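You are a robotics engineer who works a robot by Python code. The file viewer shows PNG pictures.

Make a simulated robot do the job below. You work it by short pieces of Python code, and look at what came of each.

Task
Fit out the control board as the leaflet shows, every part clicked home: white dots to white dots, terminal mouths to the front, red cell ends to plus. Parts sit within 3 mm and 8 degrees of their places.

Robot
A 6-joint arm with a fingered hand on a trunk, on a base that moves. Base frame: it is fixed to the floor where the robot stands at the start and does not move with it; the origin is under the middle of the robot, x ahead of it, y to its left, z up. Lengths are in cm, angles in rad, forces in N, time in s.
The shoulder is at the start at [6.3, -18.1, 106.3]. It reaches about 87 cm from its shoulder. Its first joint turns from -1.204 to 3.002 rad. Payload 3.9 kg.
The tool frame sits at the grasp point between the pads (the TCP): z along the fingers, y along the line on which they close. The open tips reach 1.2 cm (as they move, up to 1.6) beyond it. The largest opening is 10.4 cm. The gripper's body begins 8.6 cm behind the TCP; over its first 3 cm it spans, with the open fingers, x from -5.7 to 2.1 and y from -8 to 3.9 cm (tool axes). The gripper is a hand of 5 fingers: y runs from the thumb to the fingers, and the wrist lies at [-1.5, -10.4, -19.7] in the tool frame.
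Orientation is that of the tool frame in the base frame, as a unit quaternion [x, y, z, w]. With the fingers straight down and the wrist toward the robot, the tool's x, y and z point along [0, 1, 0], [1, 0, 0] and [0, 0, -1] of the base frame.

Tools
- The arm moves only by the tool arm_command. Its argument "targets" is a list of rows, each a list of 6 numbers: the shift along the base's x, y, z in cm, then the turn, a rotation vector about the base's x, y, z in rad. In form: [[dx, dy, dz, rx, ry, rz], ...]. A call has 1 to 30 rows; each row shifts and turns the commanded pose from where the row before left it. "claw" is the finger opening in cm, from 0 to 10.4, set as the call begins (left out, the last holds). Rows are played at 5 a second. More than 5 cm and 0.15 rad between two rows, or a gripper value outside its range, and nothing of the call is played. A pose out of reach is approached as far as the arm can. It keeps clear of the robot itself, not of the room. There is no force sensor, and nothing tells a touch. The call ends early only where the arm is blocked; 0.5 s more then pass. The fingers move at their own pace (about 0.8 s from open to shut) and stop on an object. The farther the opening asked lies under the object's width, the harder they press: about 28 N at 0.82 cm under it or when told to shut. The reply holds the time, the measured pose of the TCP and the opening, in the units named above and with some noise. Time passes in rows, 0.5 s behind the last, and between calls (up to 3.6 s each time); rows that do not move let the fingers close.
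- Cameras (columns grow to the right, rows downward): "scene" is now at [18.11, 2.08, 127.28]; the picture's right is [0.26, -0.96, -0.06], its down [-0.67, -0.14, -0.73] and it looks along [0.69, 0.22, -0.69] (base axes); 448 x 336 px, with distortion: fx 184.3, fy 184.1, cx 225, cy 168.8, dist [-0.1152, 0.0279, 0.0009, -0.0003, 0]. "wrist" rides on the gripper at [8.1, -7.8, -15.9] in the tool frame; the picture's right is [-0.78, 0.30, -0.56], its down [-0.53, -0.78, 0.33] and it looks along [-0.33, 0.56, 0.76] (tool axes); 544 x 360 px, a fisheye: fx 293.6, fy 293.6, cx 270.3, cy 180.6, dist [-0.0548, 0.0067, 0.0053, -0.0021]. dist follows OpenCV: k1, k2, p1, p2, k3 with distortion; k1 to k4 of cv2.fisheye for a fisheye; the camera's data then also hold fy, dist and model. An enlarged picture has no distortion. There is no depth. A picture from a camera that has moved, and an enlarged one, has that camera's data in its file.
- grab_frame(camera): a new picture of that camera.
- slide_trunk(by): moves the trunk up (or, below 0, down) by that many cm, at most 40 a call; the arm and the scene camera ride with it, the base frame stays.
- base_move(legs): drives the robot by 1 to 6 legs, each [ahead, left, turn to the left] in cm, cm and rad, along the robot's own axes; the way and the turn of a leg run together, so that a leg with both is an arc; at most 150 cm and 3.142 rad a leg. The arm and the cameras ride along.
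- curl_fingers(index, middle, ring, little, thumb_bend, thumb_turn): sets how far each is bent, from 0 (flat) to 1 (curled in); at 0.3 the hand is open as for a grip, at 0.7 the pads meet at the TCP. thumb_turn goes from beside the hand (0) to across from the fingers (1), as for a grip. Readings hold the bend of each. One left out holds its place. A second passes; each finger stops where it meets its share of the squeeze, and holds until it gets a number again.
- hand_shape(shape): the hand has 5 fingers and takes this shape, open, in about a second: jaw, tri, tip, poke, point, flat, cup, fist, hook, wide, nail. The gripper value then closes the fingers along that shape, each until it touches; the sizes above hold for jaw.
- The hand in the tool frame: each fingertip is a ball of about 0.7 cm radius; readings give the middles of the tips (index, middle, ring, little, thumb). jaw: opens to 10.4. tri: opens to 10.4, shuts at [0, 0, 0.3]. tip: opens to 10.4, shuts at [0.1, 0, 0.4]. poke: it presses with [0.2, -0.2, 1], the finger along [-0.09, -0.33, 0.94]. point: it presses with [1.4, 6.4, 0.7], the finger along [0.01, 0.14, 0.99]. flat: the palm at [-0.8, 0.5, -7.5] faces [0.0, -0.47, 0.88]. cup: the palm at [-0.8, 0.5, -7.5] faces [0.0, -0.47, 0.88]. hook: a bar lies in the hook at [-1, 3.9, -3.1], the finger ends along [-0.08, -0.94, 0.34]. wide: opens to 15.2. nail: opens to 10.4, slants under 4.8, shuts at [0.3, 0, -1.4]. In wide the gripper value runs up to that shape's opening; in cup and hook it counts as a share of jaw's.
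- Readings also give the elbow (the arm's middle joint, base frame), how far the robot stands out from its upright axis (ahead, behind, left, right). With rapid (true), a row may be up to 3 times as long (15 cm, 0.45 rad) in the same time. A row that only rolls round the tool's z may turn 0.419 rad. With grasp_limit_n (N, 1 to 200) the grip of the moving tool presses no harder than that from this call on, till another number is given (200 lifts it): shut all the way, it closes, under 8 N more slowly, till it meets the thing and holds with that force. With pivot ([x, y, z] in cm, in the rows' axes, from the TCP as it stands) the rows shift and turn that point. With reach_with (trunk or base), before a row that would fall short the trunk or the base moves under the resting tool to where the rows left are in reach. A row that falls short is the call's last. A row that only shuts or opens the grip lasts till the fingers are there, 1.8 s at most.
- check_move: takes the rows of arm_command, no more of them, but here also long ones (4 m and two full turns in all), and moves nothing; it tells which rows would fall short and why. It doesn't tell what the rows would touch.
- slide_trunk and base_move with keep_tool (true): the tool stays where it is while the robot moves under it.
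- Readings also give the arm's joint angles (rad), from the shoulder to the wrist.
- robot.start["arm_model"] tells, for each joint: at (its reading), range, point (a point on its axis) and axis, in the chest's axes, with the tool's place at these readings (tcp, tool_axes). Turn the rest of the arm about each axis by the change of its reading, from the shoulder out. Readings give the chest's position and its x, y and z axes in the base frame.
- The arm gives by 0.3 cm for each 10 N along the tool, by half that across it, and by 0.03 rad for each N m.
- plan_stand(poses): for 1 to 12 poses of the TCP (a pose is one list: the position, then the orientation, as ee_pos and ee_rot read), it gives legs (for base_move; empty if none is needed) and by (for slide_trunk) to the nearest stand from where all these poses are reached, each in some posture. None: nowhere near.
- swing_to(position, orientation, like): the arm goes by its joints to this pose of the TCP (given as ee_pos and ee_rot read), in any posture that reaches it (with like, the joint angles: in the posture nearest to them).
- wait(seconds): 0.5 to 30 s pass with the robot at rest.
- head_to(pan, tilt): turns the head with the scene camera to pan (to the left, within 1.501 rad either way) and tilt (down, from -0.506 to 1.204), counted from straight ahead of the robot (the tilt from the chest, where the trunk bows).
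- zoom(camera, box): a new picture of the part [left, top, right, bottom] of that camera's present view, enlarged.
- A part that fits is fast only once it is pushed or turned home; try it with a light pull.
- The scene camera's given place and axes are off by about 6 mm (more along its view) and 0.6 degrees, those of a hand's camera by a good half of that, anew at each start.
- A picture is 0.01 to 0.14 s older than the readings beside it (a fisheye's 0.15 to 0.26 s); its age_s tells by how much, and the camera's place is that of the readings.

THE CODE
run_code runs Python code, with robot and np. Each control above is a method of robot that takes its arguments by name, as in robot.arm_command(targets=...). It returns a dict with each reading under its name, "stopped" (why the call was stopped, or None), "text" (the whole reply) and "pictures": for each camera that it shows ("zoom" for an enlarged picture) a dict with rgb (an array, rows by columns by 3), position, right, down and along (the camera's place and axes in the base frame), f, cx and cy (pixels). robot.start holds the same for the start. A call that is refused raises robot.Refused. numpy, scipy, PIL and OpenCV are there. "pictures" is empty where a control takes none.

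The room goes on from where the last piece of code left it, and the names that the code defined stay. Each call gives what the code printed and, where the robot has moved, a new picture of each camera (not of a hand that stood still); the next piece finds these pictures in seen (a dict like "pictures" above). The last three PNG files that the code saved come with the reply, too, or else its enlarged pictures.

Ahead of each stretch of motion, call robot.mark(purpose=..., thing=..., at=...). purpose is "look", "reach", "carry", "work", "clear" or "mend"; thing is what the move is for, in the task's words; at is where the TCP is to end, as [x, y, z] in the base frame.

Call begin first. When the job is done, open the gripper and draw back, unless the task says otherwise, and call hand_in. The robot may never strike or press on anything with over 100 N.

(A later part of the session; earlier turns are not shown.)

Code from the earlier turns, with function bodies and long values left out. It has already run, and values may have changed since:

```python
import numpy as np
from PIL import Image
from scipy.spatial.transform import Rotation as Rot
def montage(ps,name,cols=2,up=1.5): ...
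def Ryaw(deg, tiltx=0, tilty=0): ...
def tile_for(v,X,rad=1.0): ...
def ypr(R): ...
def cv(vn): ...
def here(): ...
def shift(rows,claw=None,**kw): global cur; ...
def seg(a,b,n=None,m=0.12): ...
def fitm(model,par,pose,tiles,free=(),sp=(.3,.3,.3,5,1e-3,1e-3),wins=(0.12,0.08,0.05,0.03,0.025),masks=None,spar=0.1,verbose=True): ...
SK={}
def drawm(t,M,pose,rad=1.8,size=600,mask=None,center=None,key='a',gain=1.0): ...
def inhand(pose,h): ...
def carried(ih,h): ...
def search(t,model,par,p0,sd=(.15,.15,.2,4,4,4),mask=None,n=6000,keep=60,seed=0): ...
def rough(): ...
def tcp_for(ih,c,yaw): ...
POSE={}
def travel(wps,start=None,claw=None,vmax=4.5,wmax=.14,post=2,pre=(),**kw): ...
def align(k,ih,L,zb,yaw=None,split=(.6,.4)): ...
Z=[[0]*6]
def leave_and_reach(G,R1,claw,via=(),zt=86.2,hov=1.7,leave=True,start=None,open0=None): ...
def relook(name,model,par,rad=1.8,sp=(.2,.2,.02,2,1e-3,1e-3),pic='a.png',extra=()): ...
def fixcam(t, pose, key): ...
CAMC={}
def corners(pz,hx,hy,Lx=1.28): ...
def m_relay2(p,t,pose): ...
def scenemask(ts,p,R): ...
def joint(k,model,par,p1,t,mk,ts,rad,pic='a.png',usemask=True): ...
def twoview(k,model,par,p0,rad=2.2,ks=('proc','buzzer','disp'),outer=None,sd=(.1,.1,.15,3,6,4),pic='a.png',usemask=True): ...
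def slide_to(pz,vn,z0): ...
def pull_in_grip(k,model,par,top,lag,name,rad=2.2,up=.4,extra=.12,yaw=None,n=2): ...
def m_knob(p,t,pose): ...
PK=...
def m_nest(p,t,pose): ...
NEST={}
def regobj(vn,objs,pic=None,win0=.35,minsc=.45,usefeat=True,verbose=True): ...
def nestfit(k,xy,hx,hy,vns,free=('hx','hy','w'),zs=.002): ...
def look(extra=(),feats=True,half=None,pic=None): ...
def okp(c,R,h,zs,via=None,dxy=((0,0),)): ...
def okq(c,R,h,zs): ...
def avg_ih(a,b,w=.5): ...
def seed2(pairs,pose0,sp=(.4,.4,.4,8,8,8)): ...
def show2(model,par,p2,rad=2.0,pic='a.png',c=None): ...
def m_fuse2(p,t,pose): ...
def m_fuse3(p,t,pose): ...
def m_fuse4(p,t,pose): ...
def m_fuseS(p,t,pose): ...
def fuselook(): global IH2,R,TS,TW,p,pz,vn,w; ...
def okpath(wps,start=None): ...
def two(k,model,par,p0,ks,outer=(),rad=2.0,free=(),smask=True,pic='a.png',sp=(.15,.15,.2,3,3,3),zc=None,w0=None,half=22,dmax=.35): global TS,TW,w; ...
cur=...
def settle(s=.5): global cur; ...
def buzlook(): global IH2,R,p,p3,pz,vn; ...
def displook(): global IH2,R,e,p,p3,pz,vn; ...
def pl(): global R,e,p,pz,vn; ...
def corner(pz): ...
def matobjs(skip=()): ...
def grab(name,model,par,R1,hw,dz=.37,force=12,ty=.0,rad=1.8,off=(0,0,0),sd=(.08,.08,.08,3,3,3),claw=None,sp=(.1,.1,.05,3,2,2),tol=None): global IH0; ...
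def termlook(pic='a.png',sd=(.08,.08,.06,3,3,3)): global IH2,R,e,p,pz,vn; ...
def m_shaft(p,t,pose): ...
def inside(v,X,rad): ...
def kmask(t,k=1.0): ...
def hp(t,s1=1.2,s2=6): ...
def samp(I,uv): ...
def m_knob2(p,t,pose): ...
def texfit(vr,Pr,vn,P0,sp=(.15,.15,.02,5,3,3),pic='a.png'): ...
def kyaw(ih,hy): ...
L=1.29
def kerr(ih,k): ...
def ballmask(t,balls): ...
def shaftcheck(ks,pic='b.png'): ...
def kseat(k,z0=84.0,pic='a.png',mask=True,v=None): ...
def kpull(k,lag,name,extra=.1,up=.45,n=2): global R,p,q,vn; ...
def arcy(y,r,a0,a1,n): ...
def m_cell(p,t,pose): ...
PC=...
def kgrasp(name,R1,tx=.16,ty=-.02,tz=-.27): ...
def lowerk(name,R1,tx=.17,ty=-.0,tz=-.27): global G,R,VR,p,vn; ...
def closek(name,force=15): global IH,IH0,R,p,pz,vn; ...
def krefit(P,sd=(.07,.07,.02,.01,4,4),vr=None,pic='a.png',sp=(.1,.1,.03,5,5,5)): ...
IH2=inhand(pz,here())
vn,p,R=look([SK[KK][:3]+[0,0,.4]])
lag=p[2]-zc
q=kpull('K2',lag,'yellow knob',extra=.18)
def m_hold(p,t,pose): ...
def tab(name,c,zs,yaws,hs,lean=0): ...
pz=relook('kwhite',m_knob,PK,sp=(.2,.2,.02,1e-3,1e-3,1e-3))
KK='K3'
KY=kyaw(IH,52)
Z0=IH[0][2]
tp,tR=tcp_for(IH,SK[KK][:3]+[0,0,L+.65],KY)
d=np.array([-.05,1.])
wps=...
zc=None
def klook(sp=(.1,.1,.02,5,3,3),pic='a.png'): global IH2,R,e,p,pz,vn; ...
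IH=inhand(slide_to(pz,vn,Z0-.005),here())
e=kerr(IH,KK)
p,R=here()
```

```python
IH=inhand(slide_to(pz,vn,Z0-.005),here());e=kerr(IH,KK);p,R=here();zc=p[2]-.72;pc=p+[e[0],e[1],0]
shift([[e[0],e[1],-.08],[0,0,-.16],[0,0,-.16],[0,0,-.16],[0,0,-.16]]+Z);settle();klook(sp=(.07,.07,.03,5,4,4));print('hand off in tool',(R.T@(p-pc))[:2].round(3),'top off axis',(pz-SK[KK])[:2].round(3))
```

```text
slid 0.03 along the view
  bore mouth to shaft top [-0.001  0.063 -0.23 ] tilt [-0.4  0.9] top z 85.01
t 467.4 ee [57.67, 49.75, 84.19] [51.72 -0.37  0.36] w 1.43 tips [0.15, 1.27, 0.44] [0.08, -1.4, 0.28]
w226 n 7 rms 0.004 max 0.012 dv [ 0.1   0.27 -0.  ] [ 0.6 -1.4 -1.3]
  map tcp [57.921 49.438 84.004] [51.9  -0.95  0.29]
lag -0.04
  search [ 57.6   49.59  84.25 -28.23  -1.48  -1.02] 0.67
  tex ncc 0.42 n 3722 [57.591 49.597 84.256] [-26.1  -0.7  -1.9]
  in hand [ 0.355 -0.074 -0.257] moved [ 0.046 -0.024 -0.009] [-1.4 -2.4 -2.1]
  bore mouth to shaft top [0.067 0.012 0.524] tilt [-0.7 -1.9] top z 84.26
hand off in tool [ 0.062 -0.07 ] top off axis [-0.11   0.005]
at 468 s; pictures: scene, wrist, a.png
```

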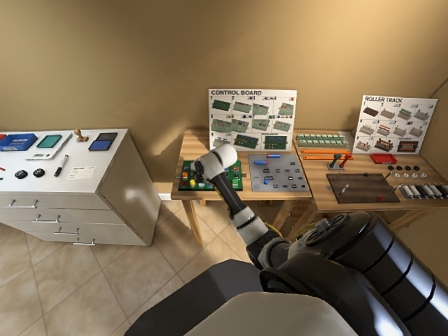

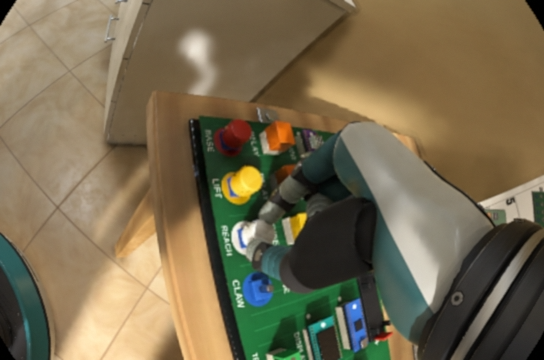

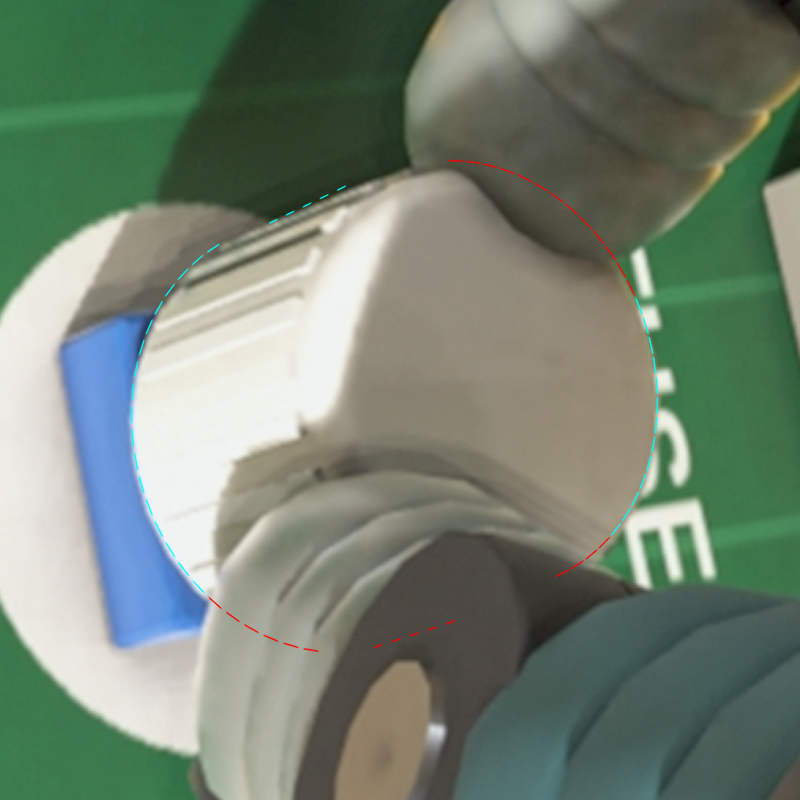

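```python
def kpush(k,name,dz,ease=True):
    global vn,p,R,q,lag
    p,R=here();d=SK[k][:3]-R@[.17,-.03,0]-p;d[2]=0;print('shift',d.round(3))
    robot.mark(purpose='work',thing=name,at=(p+d+[0,0,-dz]).tolist())
    tot=dz+.6;push=[[0,0,-tot/4]]*4
    if ease:
        shift([[d[0],d[1],0],[0,0,0]],claw=0,grasp_limit_n=1.5);shift(push+Z,claw=0,grasp_limit_n=19)
    else: shift([[d[0],d[1],0]]+push+Z,claw=0,grasp_limit_n=19)
    zc=p[2]-tot;pc=p+d;settle()
    vn,p,R=look([SK[k][:3]+[0,0,.4]]);lag=p[2]-zc;print('lag %.2f'%lag,'hand off in tool',(R.T@(p-pc))[:2].round(3));q=kseat(k,84.0);print('in tool',(R.T@(q[:3]-p)).round(3))
kpush('K3','white knob',.32)
```

```text
shift [-0.067  0.073  0.   ]
t 468.8 ee [57.74, 49.97, 84.02] [51.72 -0.37  0.36] w 1.74 tips [0.15, 1.27, 0.44] [0.13, -1.49, 0.2]
t 469.9 ee [57.43, 50.06, 83.79] [51.72 -0.52  0.79] w 1.43 tips [0.14, 1.07, 0.35] [-0.07, -1.52, 0.17]
w227 n 7 rms 0.004 max 0.011 dv [ 0.1   0.21 -0.14] [0.  0.1 0.2]
  map tcp [57.733 49.687 83.668] [52.08 -1.09  0.67]
lag 0.58 hand off in tool [0.206 0.058]
pose [57.7   49.591 83.959] [-0.  -1.9  0.7] sd [0.004 0.004 0.011] [0.  0.3 0.6] {} used 38/64 inl 0.71
  K3 knob top 83.959 bottom above base 0.179 score 0.55
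in tool [-0.036 -0.09  -0.293]
at 470 s; pictures: scene, wrist, a.png
```

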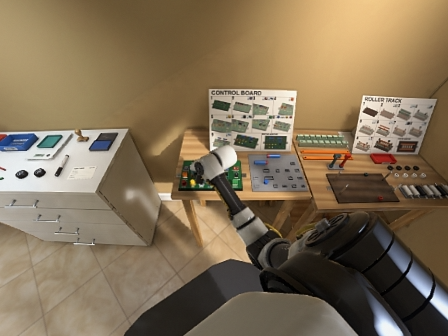

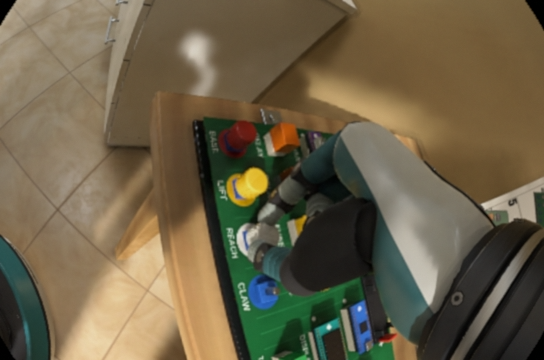

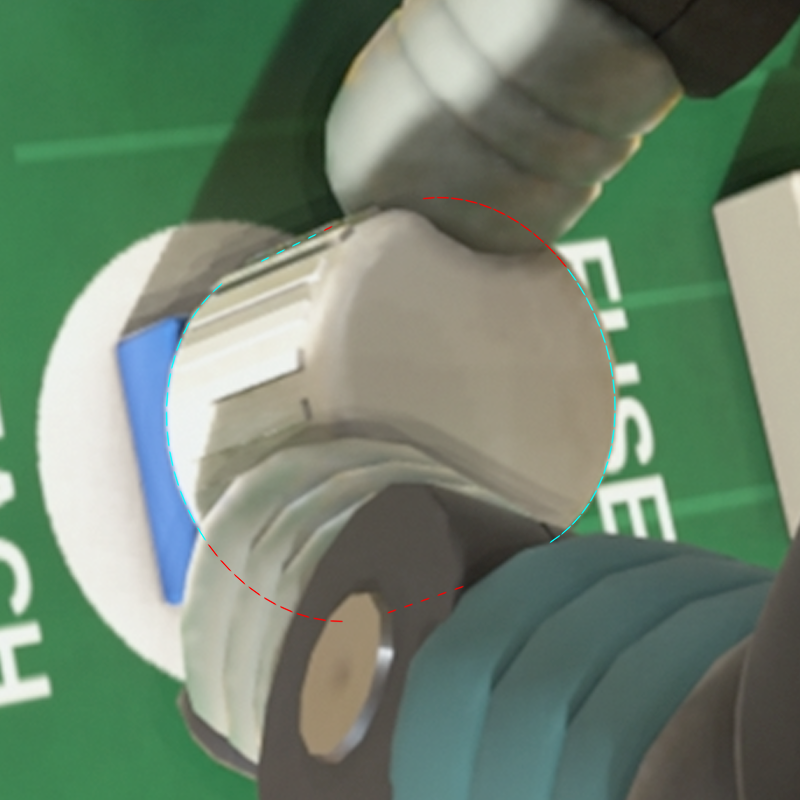

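```python
q=kpull('K3',lag,'white knob',extra=0,up=.45)
```

```text
t 472.3 ee [57.57, 50.04, 84.26] [51.57 -0.69  0.24] w 1.59 tips [0.15, 1.23, 0.47] [0.12, -1.7, 0.26]
w228 n 8 rms 0.004 max 0.006 dv [-0.01  0.22 -0.02] [ 0.7 -1.5 -1.4]
  map tcp [57.89  49.612 84.116] [51.86 -0.97  0.26]
  hand rose 0.45
pose [57.7   49.591 83.992] [-0.  -1.5  1. ] sd [0.004 0.004 0.011] [0.  0.4 0.5] {} used 40/64 inl 0.68
  K3 knob top 83.992 bottom above base 0.212 score 0.63
at 472 s; pictures: scene, wrist, c.png
```

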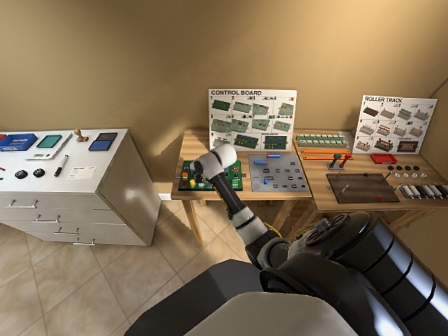

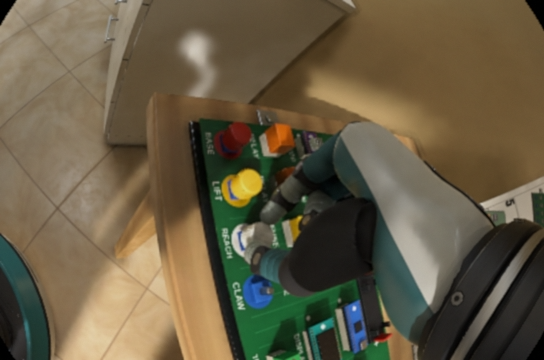

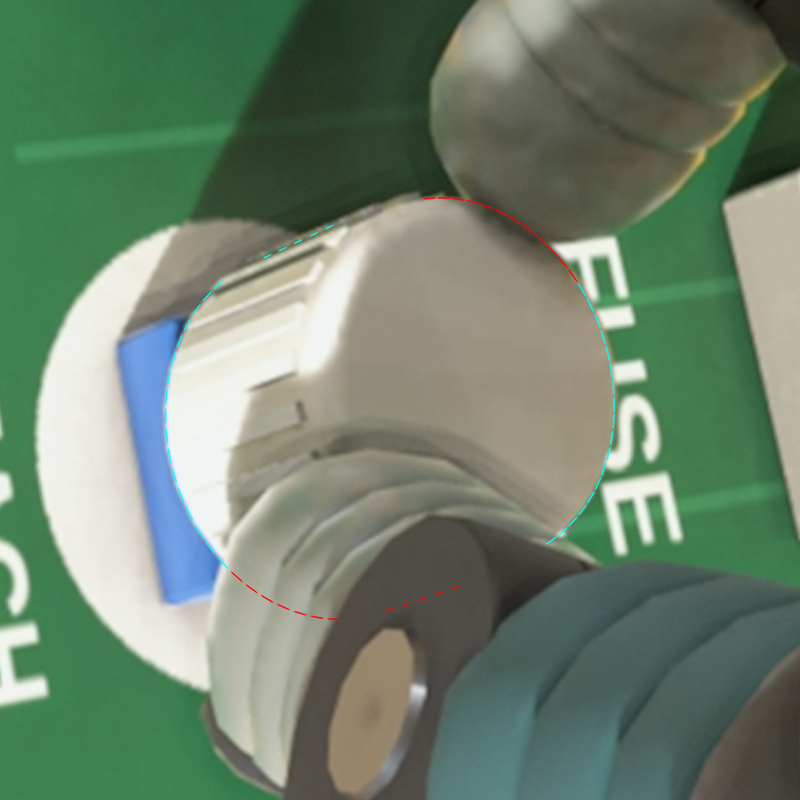

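```python
POSE['K3']=q.copy()
print({k:(v[0][:3].round(1).tolist(),{a:round(float(b),2) for a,b in v[1].items()}) for k,v in NEST.items()})
R1=Ryaw(80);G=kgrasp('kblue',R1,.14,-.02);p,R=here()
via=[(np.r_[58.5,36,86.4],Ryaw(72))]
r=okpath([(p+[0,0,2.3],R)]+via+[(G+[0,3,3.5],R1),(G+[0,0,2],R1),(G-[0,0,.3],R1)]);print(r)
assert r=='ok'
robot.mark(purpose='reach',thing='blue knob',at=G.tolist())
leave_and_reach(G,R1,2.6,via=via,hov=1.7,zt=85.8);settle()
SKIP={'kblue'};pz=relook('kblue',m_knob,PK,sp=(.2,.2,.02,1e-3,1e-3,1e-3),rad=2.6)
```

```text
{'long': ([60.3, 19.6, 81.6], {'hx': 0.79, 'hy': 2.09, 'w': 0.24}), 'A': ([56.0, 25.7, 81.6], {'hx': 0.74, 'hy': 0.99, 'w': 0.24}), 'Di': ([64.8, 19.8, 81.6], {'hx': 0.89, 'hy': 1.49, 'w': 0.23}), 'R1': ([55.7, 17.4, 81.6], {'hx': 0.78, 'hy': 0.9, 'w': 0.25}), 'C': ([59.8, 9.4, 81.6], {'hx': 0.74, 'hy': 0.99, 'w': 0.24}), 'D': ([64.1, 4.8, 81.6], {'hx': 0.74, 'hy': 0.99, 'w': 0.23})}
ok
t 475.8 ee [57.73, 21.75, 83.71] [79.56  0.37 -0.31] w 2.71 tips [0.03, 2.03, 0.33] [0.01, -2.1, 0.28]
  q [-0.26  1.25  0.    1.64  1.78 -0.9  -1.01]
w229 dv [ 0.01  0.31 -0.09] [-1.3  1.6 -1.4] cell2 0.01 nlong 0.01 nA 0.00 nR1 0.01 sbuz 0.01 sterm1 0.01 | tcp [58.043 21.417 83.619] [79.87 -0.13 -0.41]
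pose [57.91  21.379 82.22 ] [2. 0. 0.] sd [0.009 0.006 0.016] [0. 0. 0.] {} used 34/40 inl 0.88
  moved [ 0.01 -0.01  0.01  2.05] score 0.95
at 476 s; pictures: scene, wrist, a.png
```

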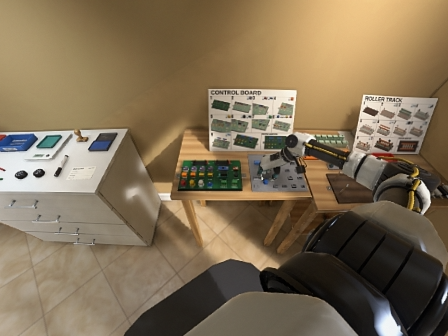

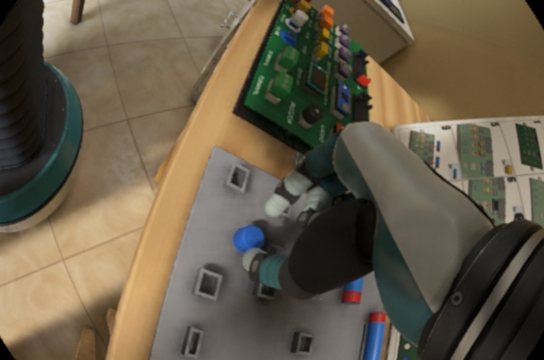

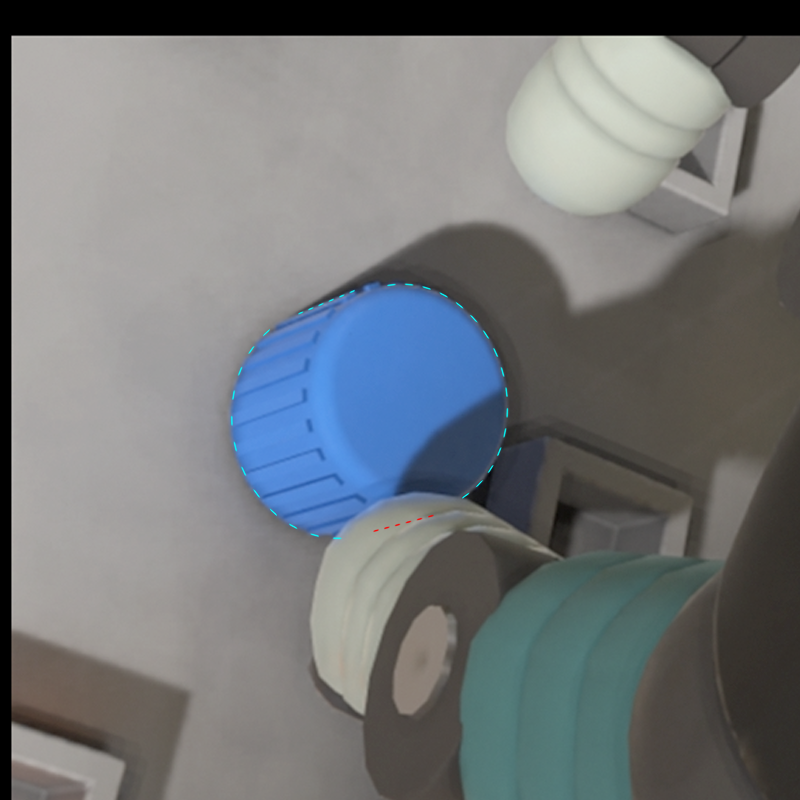

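```python
lowerk('kblue',R1,tx=.13,ty=-.05)
```

```text
t 477.4 ee [57.59, 21.59, 82.15] [80.13  0.56  0.16] w 2.71 tips [0.03, 2.03, 0.33] [0.01, -2.1, 0.28]
w230 dv [ 0.05  0.21 -0.07] [-0.2 -0.5 -1.9] cell1 0.01 cell2 0.01 nlong 0.01 nA 0.00 nR1 0.01 sbuz 0.01 sterm1 0.01 | tcp [57.994 21.314 81.968] [80.39 -0.11  0.17]
pose [57.908 21.382 82.221] [2. 0. 0.] sd [0.004 0.003 0.005] [0. 0. 0.] {} used 38/40 inl 0.87
  moved [-0.  0.  0.]
  part in tool [0.1  0.05 0.1 ] gap index 0.34 thumb 0.46
  knob top in tool [ 0.096  0.054 -0.252]
at 478 s; pictures: scene, wrist, a.png
```

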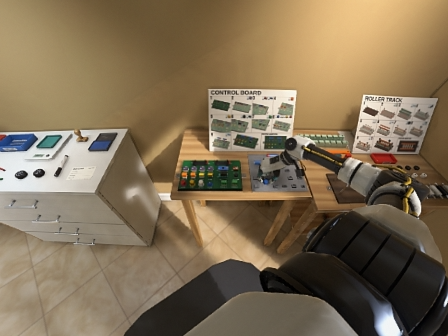

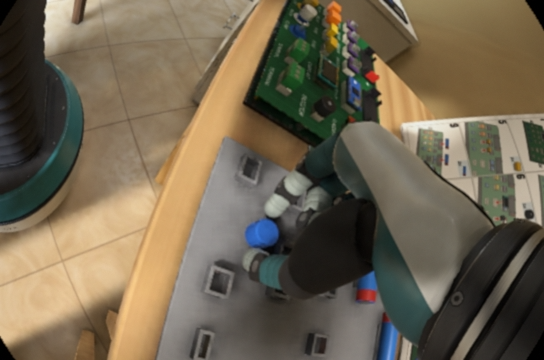

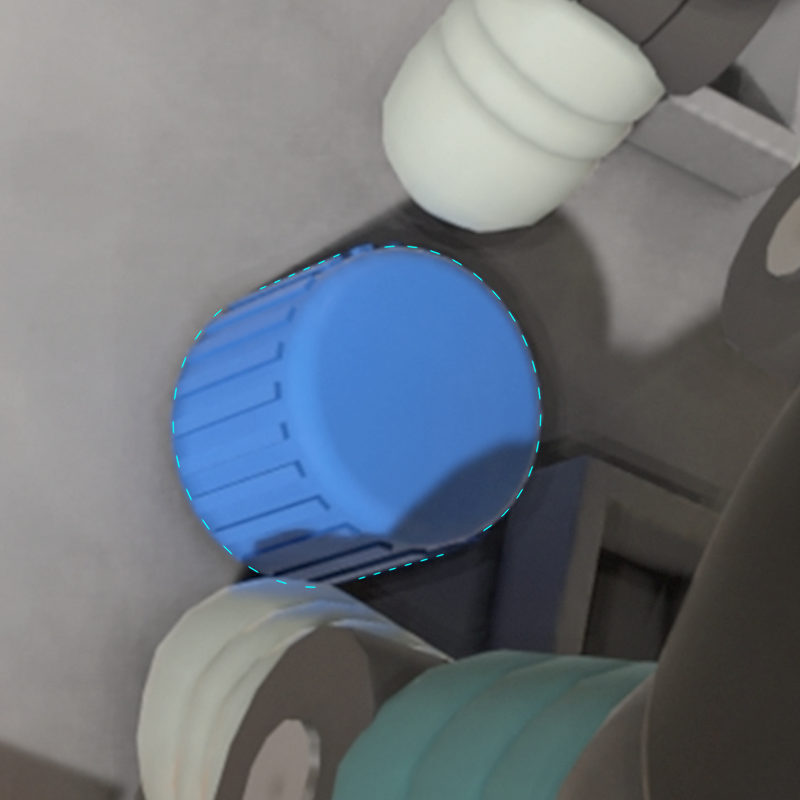

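```python
closek('kblue',10)
```

```text
t 479.0 ee [57.59, 21.56, 82.15] [8.013e+01 4.600e-01 4.000e-02] w 1.57 tips [0.09, 1.31, 0.36] [-0.02, -1.27, 0.26]
w231 dv [ 0.05  0.19 -0.09] [-0.2  0.5 -2. ] cell1 0.01 cell2 0.01 nlong 0.01 nA 0.00 nR1 0.01 sbuz 0.01 sterm1 0.01 | tcp [57.994 21.308 81.996] [80.38 -0.16  0.17]
  tex ncc 0.78 n 3338 [57.925 21.457 82.227] [2.7 0.3 0. ]
  tex ncc 0.70 n 3553 [57.925 21.468 82.231] [-11.   -0.1   0.1]
  tex ncc 0.97 n 3123 [57.923 21.47  82.228] [ 3.5 -0.2 -0.1]
  tex ncc 0.82 n 3326 [57.925 21.459 82.228] [3.  0.3 0. ]
  in hand [ 0.092  0.138 -0.232] moved [-0.004  0.084  0.021]
at 479 s; pictures: scene, wrist, a.png
```

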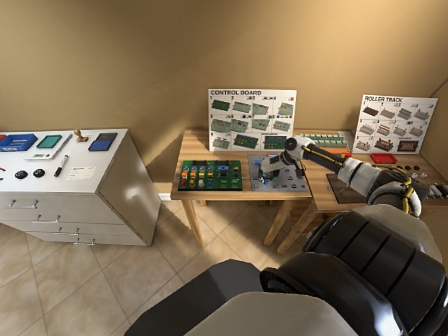

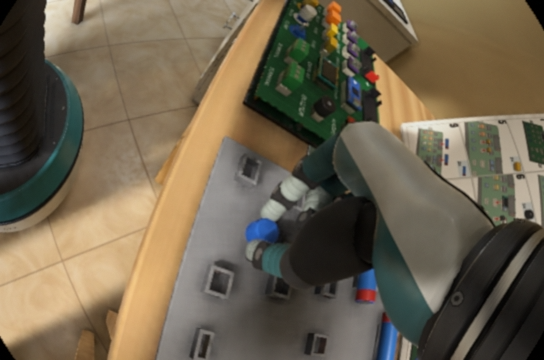

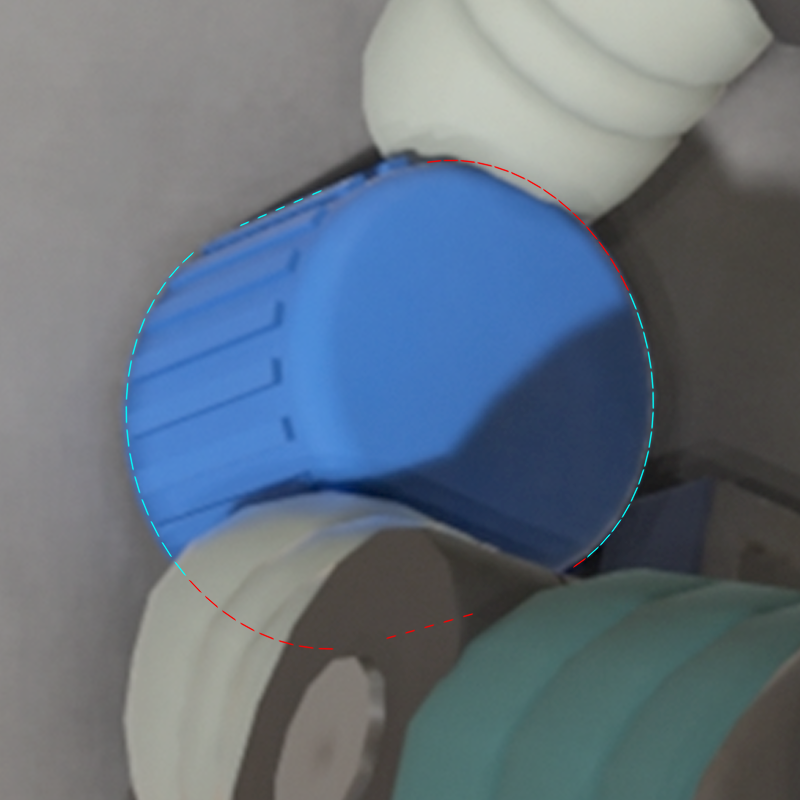

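```python
KK='K4';KY=kyaw(IH,54);Z0=IH[0][2]
tp,tR=tcp_for(IH,SK[KK][:3]+[0,0,L+.55],KY);print(tp,ypr(tR))
robot.mark(purpose='carry',thing='blue knob',at=(tp-[0,0,1.35]).tolist())
p,R=here()
wps=[(p+[0,0,.5],R,.5),(p+[0,0,1.5],R),(p+[0,2,3.6],R),(np.r_[58,31,86.3],Ryaw(73)),(np.r_[tp[:2]-[0,2.5],86.2],tR),(tp+[0,0,.7],tR,2.6),(tp,tR)]
travel(wps);settle();zc=None
klook();shaftcheck(['K4'],None)
```

```text
[57.52702382 45.63530202 85.09879953] [54.   -0.11 -0.18]
t 481.6 ee [57.39, 45.93, 85.07] [53.27  0.54  0.18] w 1.41 tips [0.03, 1.42, 0.45] [0.0, -1.26, 0.19]
  q [ 0.19  0.28  0.    1.86  0.49 -1.39 -0.26]
w232 n 8 rms 0.002 max 0.005 dv [ 0.01  0.17 -0.01] [-1.6  0.8 -1.1]
  map tcp [57.601 45.594 85.059] [53.68  0.06  0.19]
  search [ 57.68  45.77  85.3  -23.69  -3.86   0.25] 0.68
  tex ncc 0.26 n 3133 [57.683 45.764 85.282] [-34.7  -2.   -0.4]
  in hand [ 0.036  0.186 -0.223] moved [-0.057  0.048  0.009] [ 1.4 -2.  11. ]
  bore mouth to shaft top [-0.16   0.082 -0.503] tilt [-2.  -0.4] top z 85.28
  K4 seen off by [0.003 0.002]
at 482 s; pictures: scene, wrist, a.png
```

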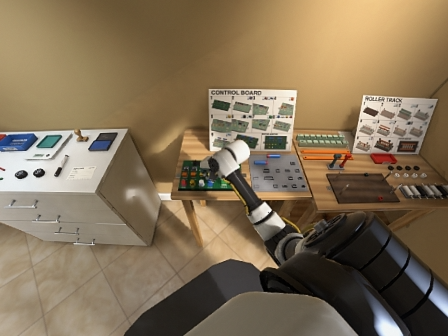

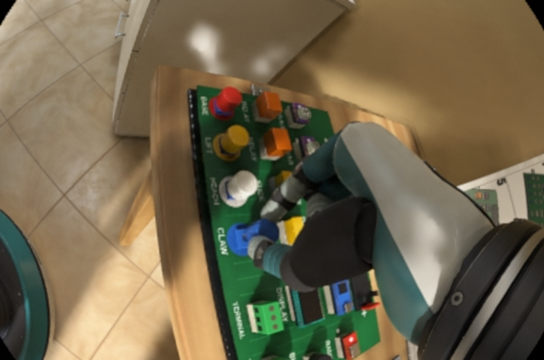

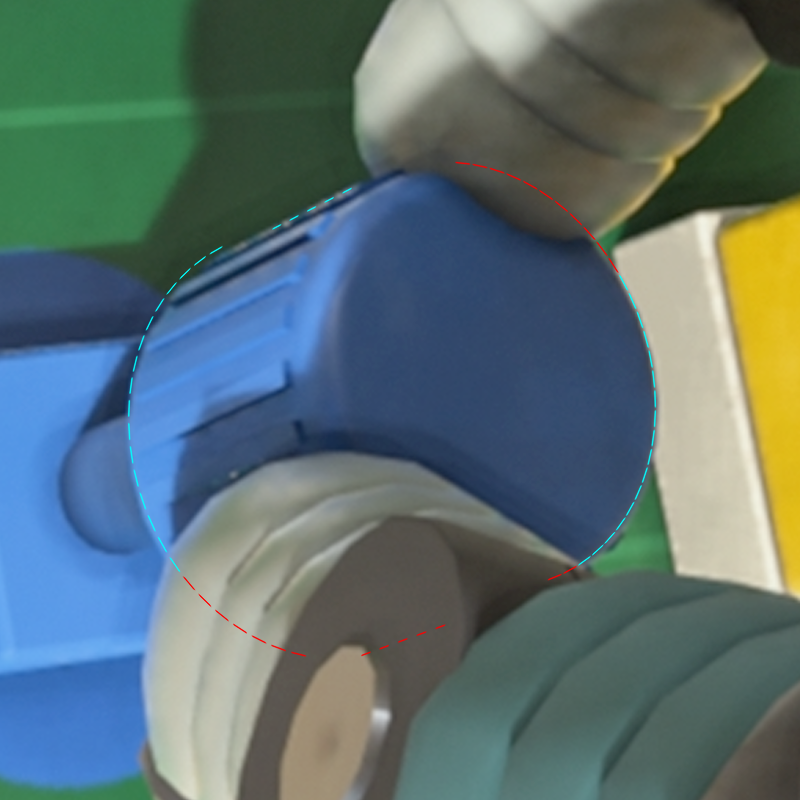

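```python
def ksil(P,sp=(.1,.1,.01,1e-3,2,2),pic='a.png'):
    t=tile_for(cv(vn),P[:3],1.8);CAMC.clear();mk=kmask(t)
    P1,sc=search(t,m_knob2,PK,P,(.07,.07,.005,.01,1.5,1.5),mk,n=3000)
    x,_=fitm(m_knob2,PK,P1,[t],sp=sp,wins=(.05,.035,.03),masks=[mk])
    Image.fromarray(drawm(t,m_knob2(PK,t,x),x,1.7,800,mask=mk,gain=1.3,center=x[:3]-[0,0,.6])).save(pic);return x
pz=ksil(carried(IH,here()));IH2=inhand(pz,here());print(IH2[0]);e=kerr(IH2,KK)
```

```text
pose [57.652 45.756 85.295] [-23.7  -2.9  -1.6] sd [0.017 0.01  0.01 ] [0.  0.8 1.1] {} used 35/64 inl 0.77
[ 0.0558209   0.16181212 -0.23575403]
  bore mouth to shaft top [-0.156  0.111 -0.517] tilt [-2.9 -1.6] top z 85.29
at 482 s; pictures: a.png
```

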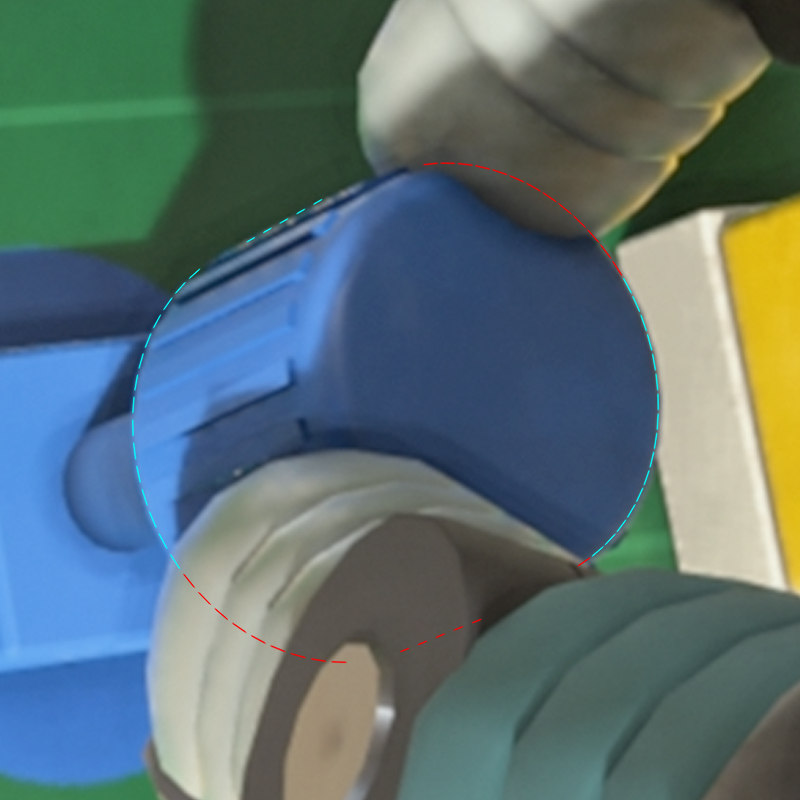

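```python
pz=np.r_[57.667,45.760,85.292,-23.7,-2.3,-1.0];IH=inhand(pz,here());kerr(IH,KK)
rows=align(KK,IH,L,.18,yaw=pz[3]);print(np.round(rows,3))
shift(rows+Z);settle()
vn,p,R=look([carried(IH,rough())[:3],SK[KK][:3]]);pz=ksil(carried(IH,here()),sp=(.1,.1,.01,1e-3,1,1));IH2=inhand(pz,here());print(IH2[0]);e=kerr(IH2,KK)
```

```text
bore mouth to shaft top [-0.156  0.094 -0.513] tilt [-2.3 -1. ] top z 85.29
[[-0.138  0.052 -0.202  0.04   0.017 -0.   ]
 [-0.     0.    -0.135  0.     0.    -0.   ]]
t 483.1 ee [57.23, 46.07, 84.94] [53.35  1.53  2.32] w 1.47 tips [0.03, 1.42, 0.45] [0.06, -1.31, 0.17]
w233 n 8 rms 0.002 max 0.003 dv [ 0.02  0.2  -0.  ] [-1.3  0.7 -1.1]
  map tcp [57.381 45.69  84.672] [53.64  1.05  2.27]
pose [57.418 45.793 84.91 ] [-23.7   0.3  -0.7] sd [0.012 0.008 0.009] [0.  0.6 0.7] {} used 36/64 inl 0.92
[ 0.04051054  0.11013861 -0.23405945]
  bore mouth to shaft top [ 0.098  0.003 -0.13 ] tilt [ 0.3 -0.7] top z 84.91
at 484 s; pictures: scene, wrist, a.png
```

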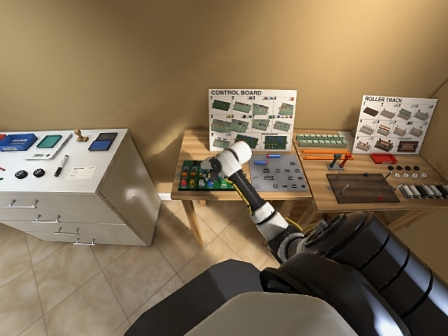

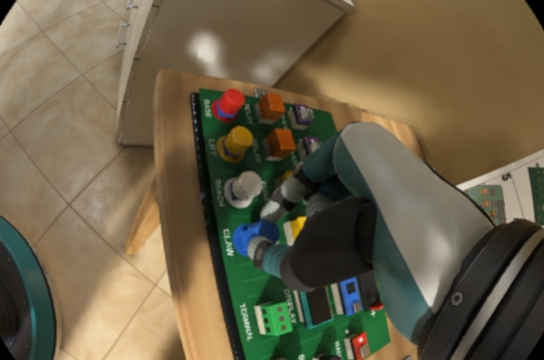

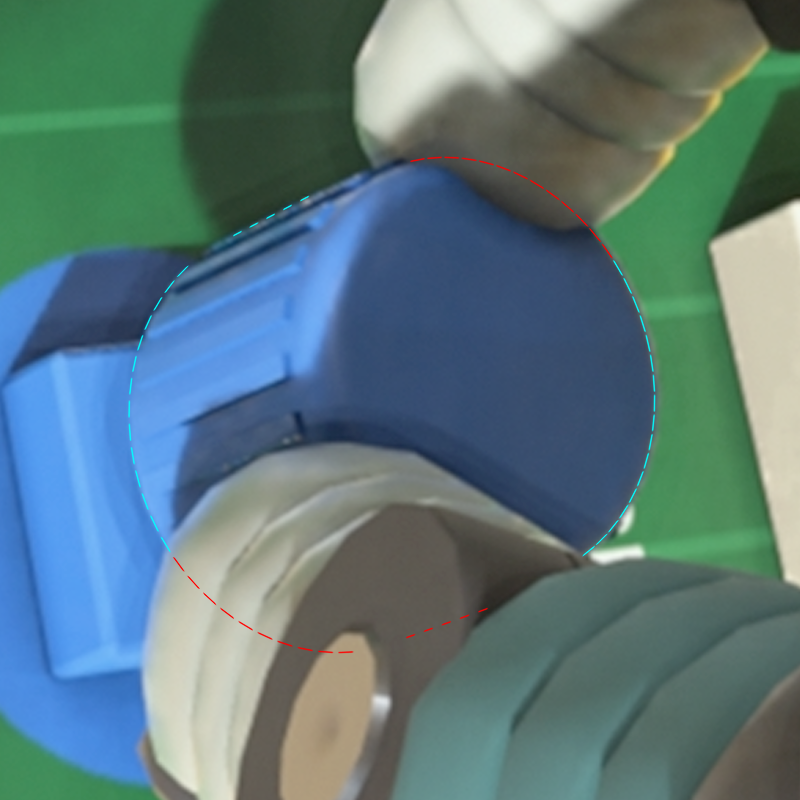

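```python
IH=IH2;p,R=here();zc=p[2]-.62;pc=p+[e[0],e[1],0]
shift([[e[0],e[1],0],[0,0,-.14],[0,0,-.16],[0,0,-.16],[0,0,-.16]]+Z);settle()
vn,p,R=look([carried(IH,rough())[:3],SK[KK][:3]]);print('lag %.2f'%(p[2]-zc));pz=ksil(carried(IH,here()),sp=(.1,.1,.02,1e-3,3,3));IH2=inhand(pz,here());print(IH2[0]);e=kerr(IH2,KK)
print('hand off in tool',(R.T@(p-pc))[:2].round(3),'top off axis',(pz-SK[KK])[:2].round(3))
```

```text
t 484.9 ee [57.24, 45.94, 84.26] [53.25  1.42  2.28] w 1.47 tips [0.03, 1.42, 0.45] [0.06, -1.31, 0.17]
w234 n 8 rms 0.002 max 0.004 dv [ 0.05  0.18 -0.03] [-0.6 -1.3 -0.7]
  map tcp [57.466 45.696 84.136] [53.67  1.07  2.24]
lag 0.08
pose [57.488 45.775 84.382] [-23.7   1.5  -1.6] sd [0.022 0.01  0.018] [0.  0.7 1.1] {} used 36/64 inl 0.92
[ 0.03828988  0.08126092 -0.24310733]
  bore mouth to shaft top [ 0.009 -0.006  0.397] tilt [ 1.5 -1.6] top z 84.38
hand off in tool [-0.008 -0.016] top off axis [-0.045 -0.027]
at 485 s; pictures: scene, wrist, a.png
```

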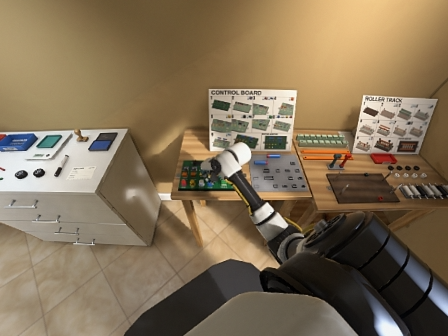

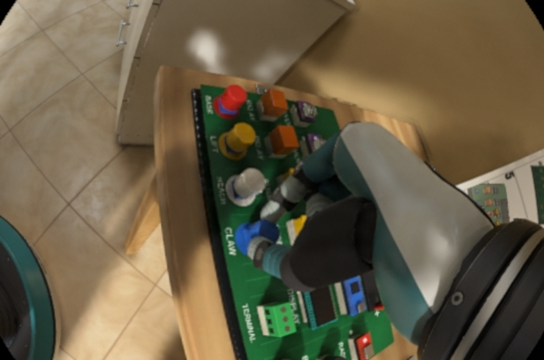

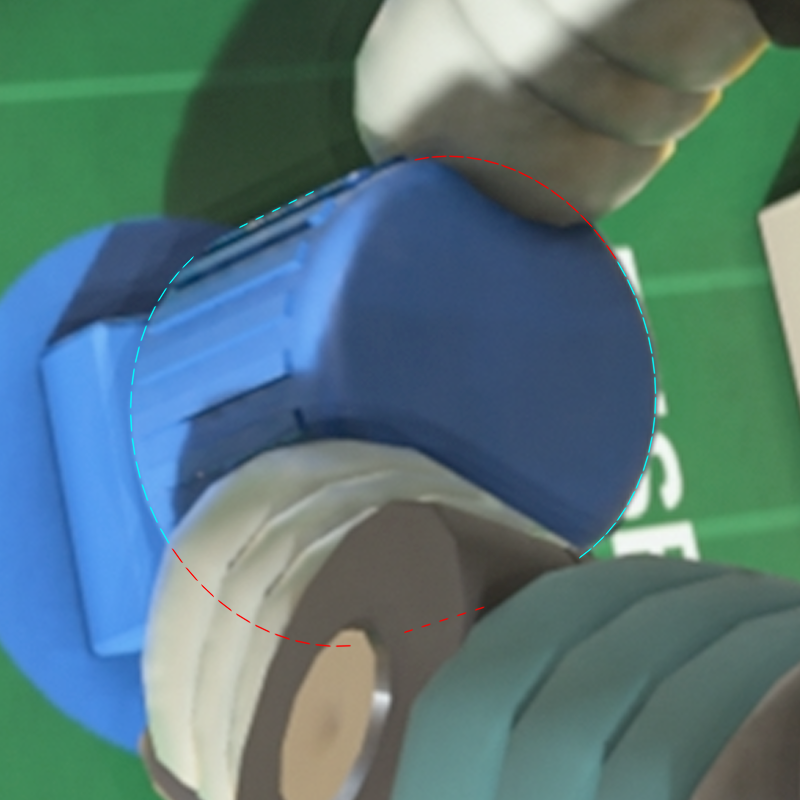

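```python
kpush('K4','blue knob',.42)
```

```text
shift [0.222 0.03  0.   ]
t 486.3 ee [57.45, 46.06, 84.21] [53.25  1.42  2.28] w 1.35 tips [0.03, 1.42, 0.45] [0.09, -1.52, 0.24]
t 487.8 ee [57.23, 46.41, 83.67] [53.45  1.53  3.04] w 1.0 tips [0.48, 0.69, 0.18] [0.92, -0.12, -0.1]
w235 n 9 rms 0.002 max 0.005 dv [-0.02  0.19  0.01] [ 0.6 -1.  -0.6]
  map tcp [57.424 46.295 83.439] [53.81  1.14  2.92]
lag 0.32 hand off in tool [0.516 0.283]
pose [57.533 45.803 83.965] [-0.   0.3 -0.2] sd [0.004 0.004 0.022] [0.  0.3 1. ] {} used 15/64 inl 0.80
  K4 knob top 83.965 bottom above base 0.185 score 0.24
in tool [-0.354 -0.317 -0.552]
at 488 s; pictures: scene, wrist, a.png
```

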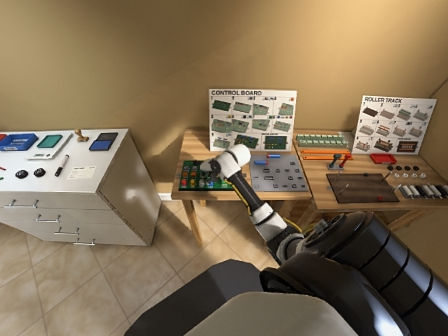

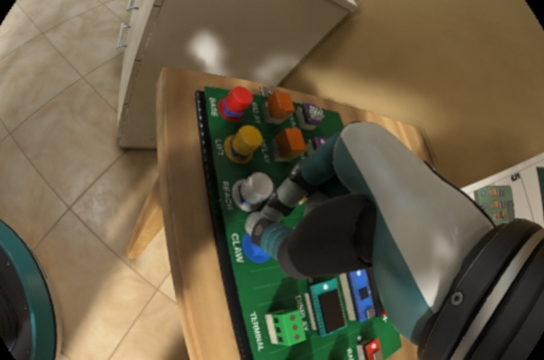

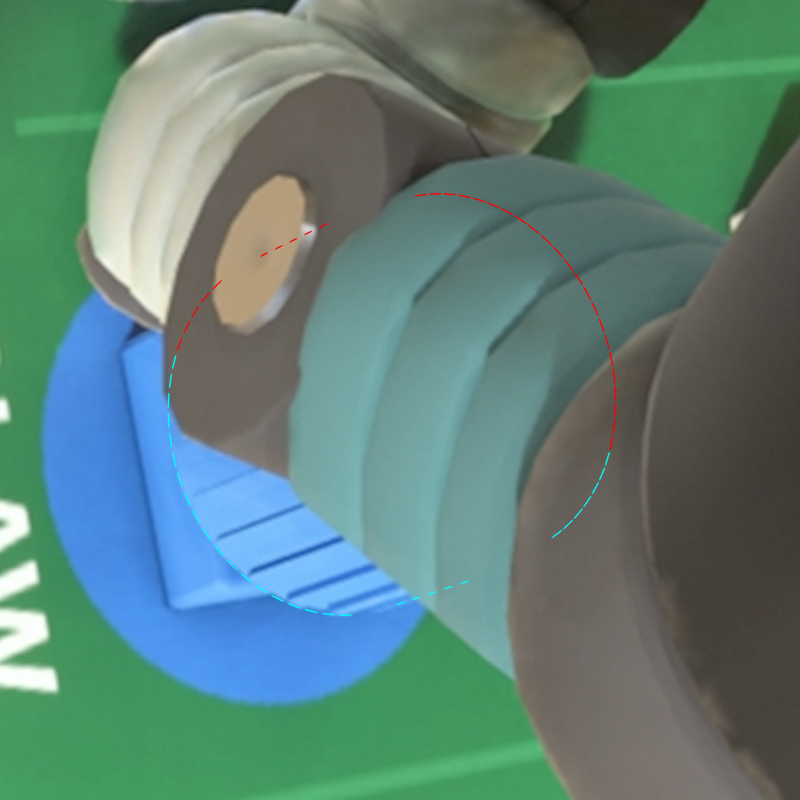

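```python
robot.mark(purpose='mend',thing='blue knob',at=[57.68,45.73,83.7])
shift([[0,0,.15],[0,0,.2],[0,0,.2]]+Z,claw=2.5,grasp_limit_n=12);settle()
vn,p,R=look([SK['K4'][:3]+[0,0,.4]]);q=kseat('K4',84.0);print('in tool',(R.T@(q[:3]-p)).round(3))
```

```text
t 489.6 ee [57.67, 46.01, 83.93] [53.46  1.49  2.42] w 2.78 tips [-0.03, 1.96, 0.38] [-0.09, -2.21, 0.3]
w236 n 9 rms 0.002 max 0.004 dv [ 0.02  0.31 -0.16] [-0.5 -0.4 -0.6]
  map tcp [57.777 45.707 83.74 ] [53.65  1.04  2.28]
pose [57.533 45.805 83.98 ] [0.  0.6 0.2] sd [0.004 0.003 0.009] [0.  0.3 0.4] {} used 61/64 inl 0.75
  K4 knob top 83.980 bottom above base 0.200 score 0.81
in tool [ 0.264 -0.061 -0.232]
at 490 s; pictures: scene, wrist, a.png
```

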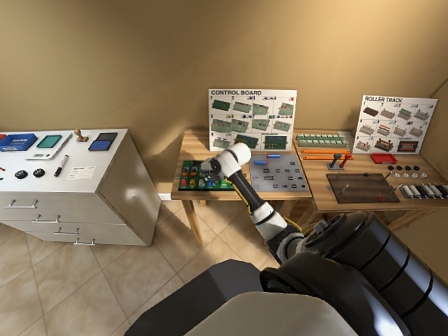

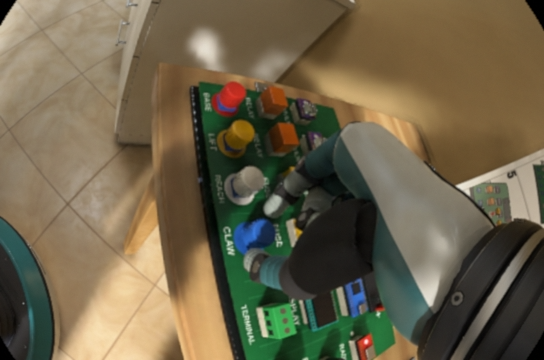

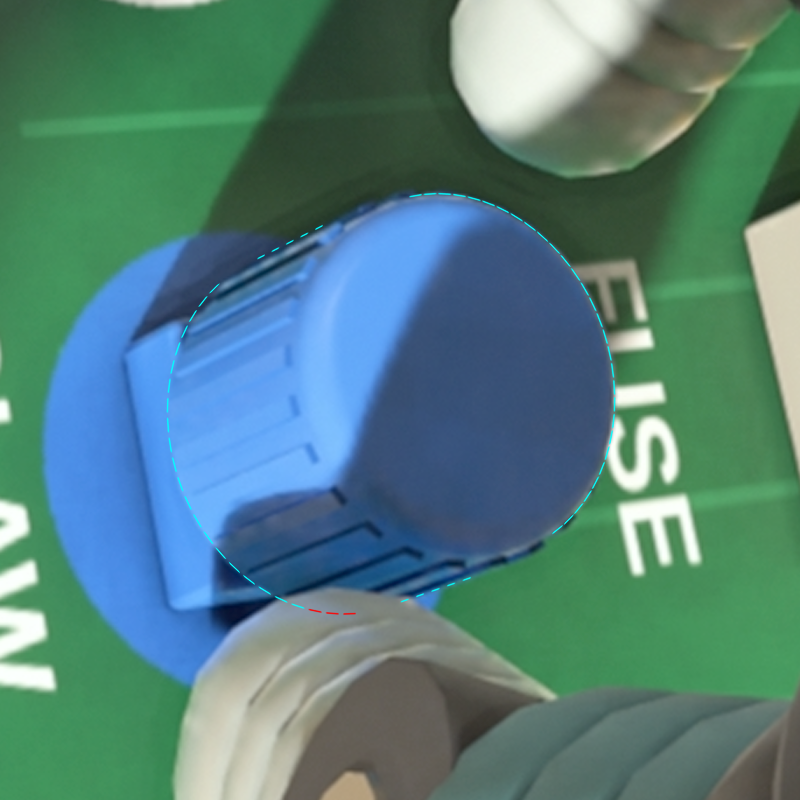

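```python
d=R@[.12,0,.1];p0=p+d
robot.mark(purpose='work',thing='blue knob',at=(p0+[0,0,.45]).tolist())
shift([d,[0,0,0],[0,0,0],[0,0,0],[0,0,0]],claw=0,grasp_limit_n=3);w0=cur['fingertips']
shift([[0,0,.22],[0,0,.25]]+Z*2)
vn,p,R=look([SK['K4'][:3]+[0,0,.4]]);print('hand rose %.2f'%(p[2]-p0[2]));q=kseat('K4',84.1,'c.png')
```

```text
t 491.6 ee [57.52, 46.11, 83.84] [53.46  1.49  2.42] w 1.23 tips [-0.01, 1.26, 0.44] [0.03, -1.6, 0.27]
t 492.5 ee [57.36, 46.06, 84.16] [53.35  1.64  2.35] w 1.22 tips [-0.01, 1.26, 0.44] [-0.08, -1.54, 0.38]
w237 n 9 rms 0.002 max 0.007 dv [-0.02  0.16 -0.07] [ 0.6 -0.6  0.5]
  map tcp [57.613 45.778 83.944] [53.61  1.11  2.17]
hand rose 0.30
pose [57.534 45.8   83.966] [ 0.  -0.8 -0.2] sd [0.004 0.003 0.01 ] [0.  0.3 0.5] {} used 37/64 inl 0.95
  K4 knob top 83.966 bottom above base 0.186 score 0.54
at 493 s; pictures: scene, wrist, c.png
```

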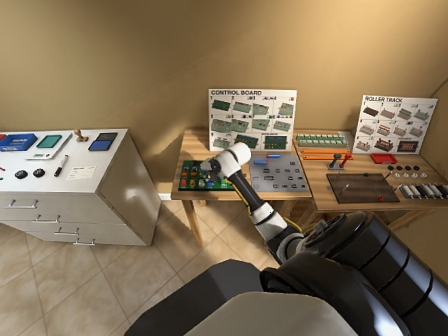

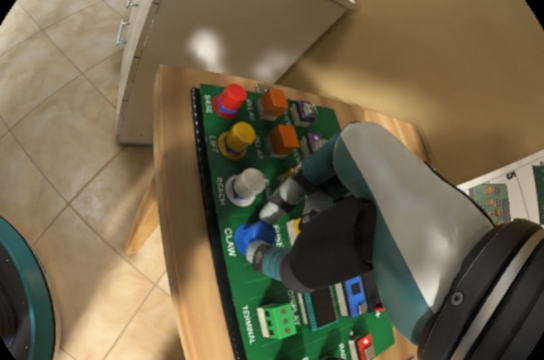

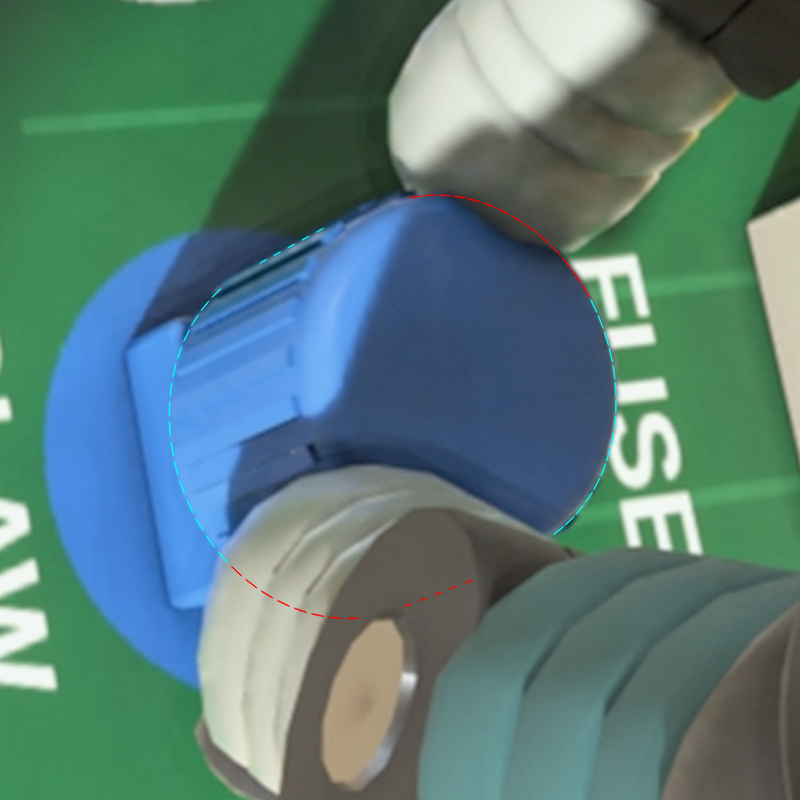

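```python
POSE['K4']=q.copy()
def m_rail(p,t,pose):
    c=fixcam(t,pose,'rail')
    o=seg((-p['xo'],-p['l'],p['zt']),(-p['xo'],p['l'],p['zt']),8)+seg((-p['xo'],-p['l'],p['zb']),(-p['xo'],p['l'],p['zb']),8)
    for s in(-1,1):o+=seg((-p['xo'],s*p['l'],p['zt']),(-p['xo']+.2,s*p['l'],p['zt']),3)
    return o
PR=dict(xo=1.0,l=2.0,zt=-.6,zb=-.88)
X=POSE['cell1'].copy();vs=['w193','w137','w113','w213','w214','w202'];tl=[tile_for(cv(v),X[:3],3.0) for v in vs];CAMC.clear()
_,par=fitm(m_rail,PR,X,tl,tuple(PR),sp=(1e-3,)*6,wins=(.1,.07,.04),spar=.15)
montage([drawm(t,m_rail(par,t,X)+m_cell(PC,t,X),X,2.6,520,gain=1.5,center=X[:3]+[-.7,0,-.4]) for t in tl],'a.png',3,1)
for n,vs in (('cell1',['w193','w195','w137','w113','w202','w33','w213','w214']),('cell2',['w193','w195','w137','w33','w213','w214'])):
    X=POSE[n];tl=[tile_for(cv(v),X[:3],3.6) for v in vs];CAMC.clear()
    X,par2=fitm(m_cell,PC,X,tl,('r','hl'),sp=(.2,.2,.2,3,1e-3,1e-3),wins=(.06,.04),spar=.1)
```

```text
pose [69.254 21.638 81.734] [-2.5  0.   0. ] sd [0.001 0.001 0.001] [0. 0. 0.] {'xo': 0.949, 'l': 1.988, 'zt': -0.648, 'zb': -0.887} used 132/132 inl 0.90
pose [69.262 21.641 81.727] [-2.5  0.   0. ] sd [0.002 0.001 0.003] [0. 0. 0.] {'r': 0.888, 'hl': 3.24} used 453/454 inl 0.82
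pose [73.422 14.596 81.778] [177.6  -0.    0. ] sd [0.003 0.001 0.004] [0. 0. 0.] {'r': 0.878, 'hl': 3.235} used 312/338 inl 0.91
at 493 s; pictures: a.png
```

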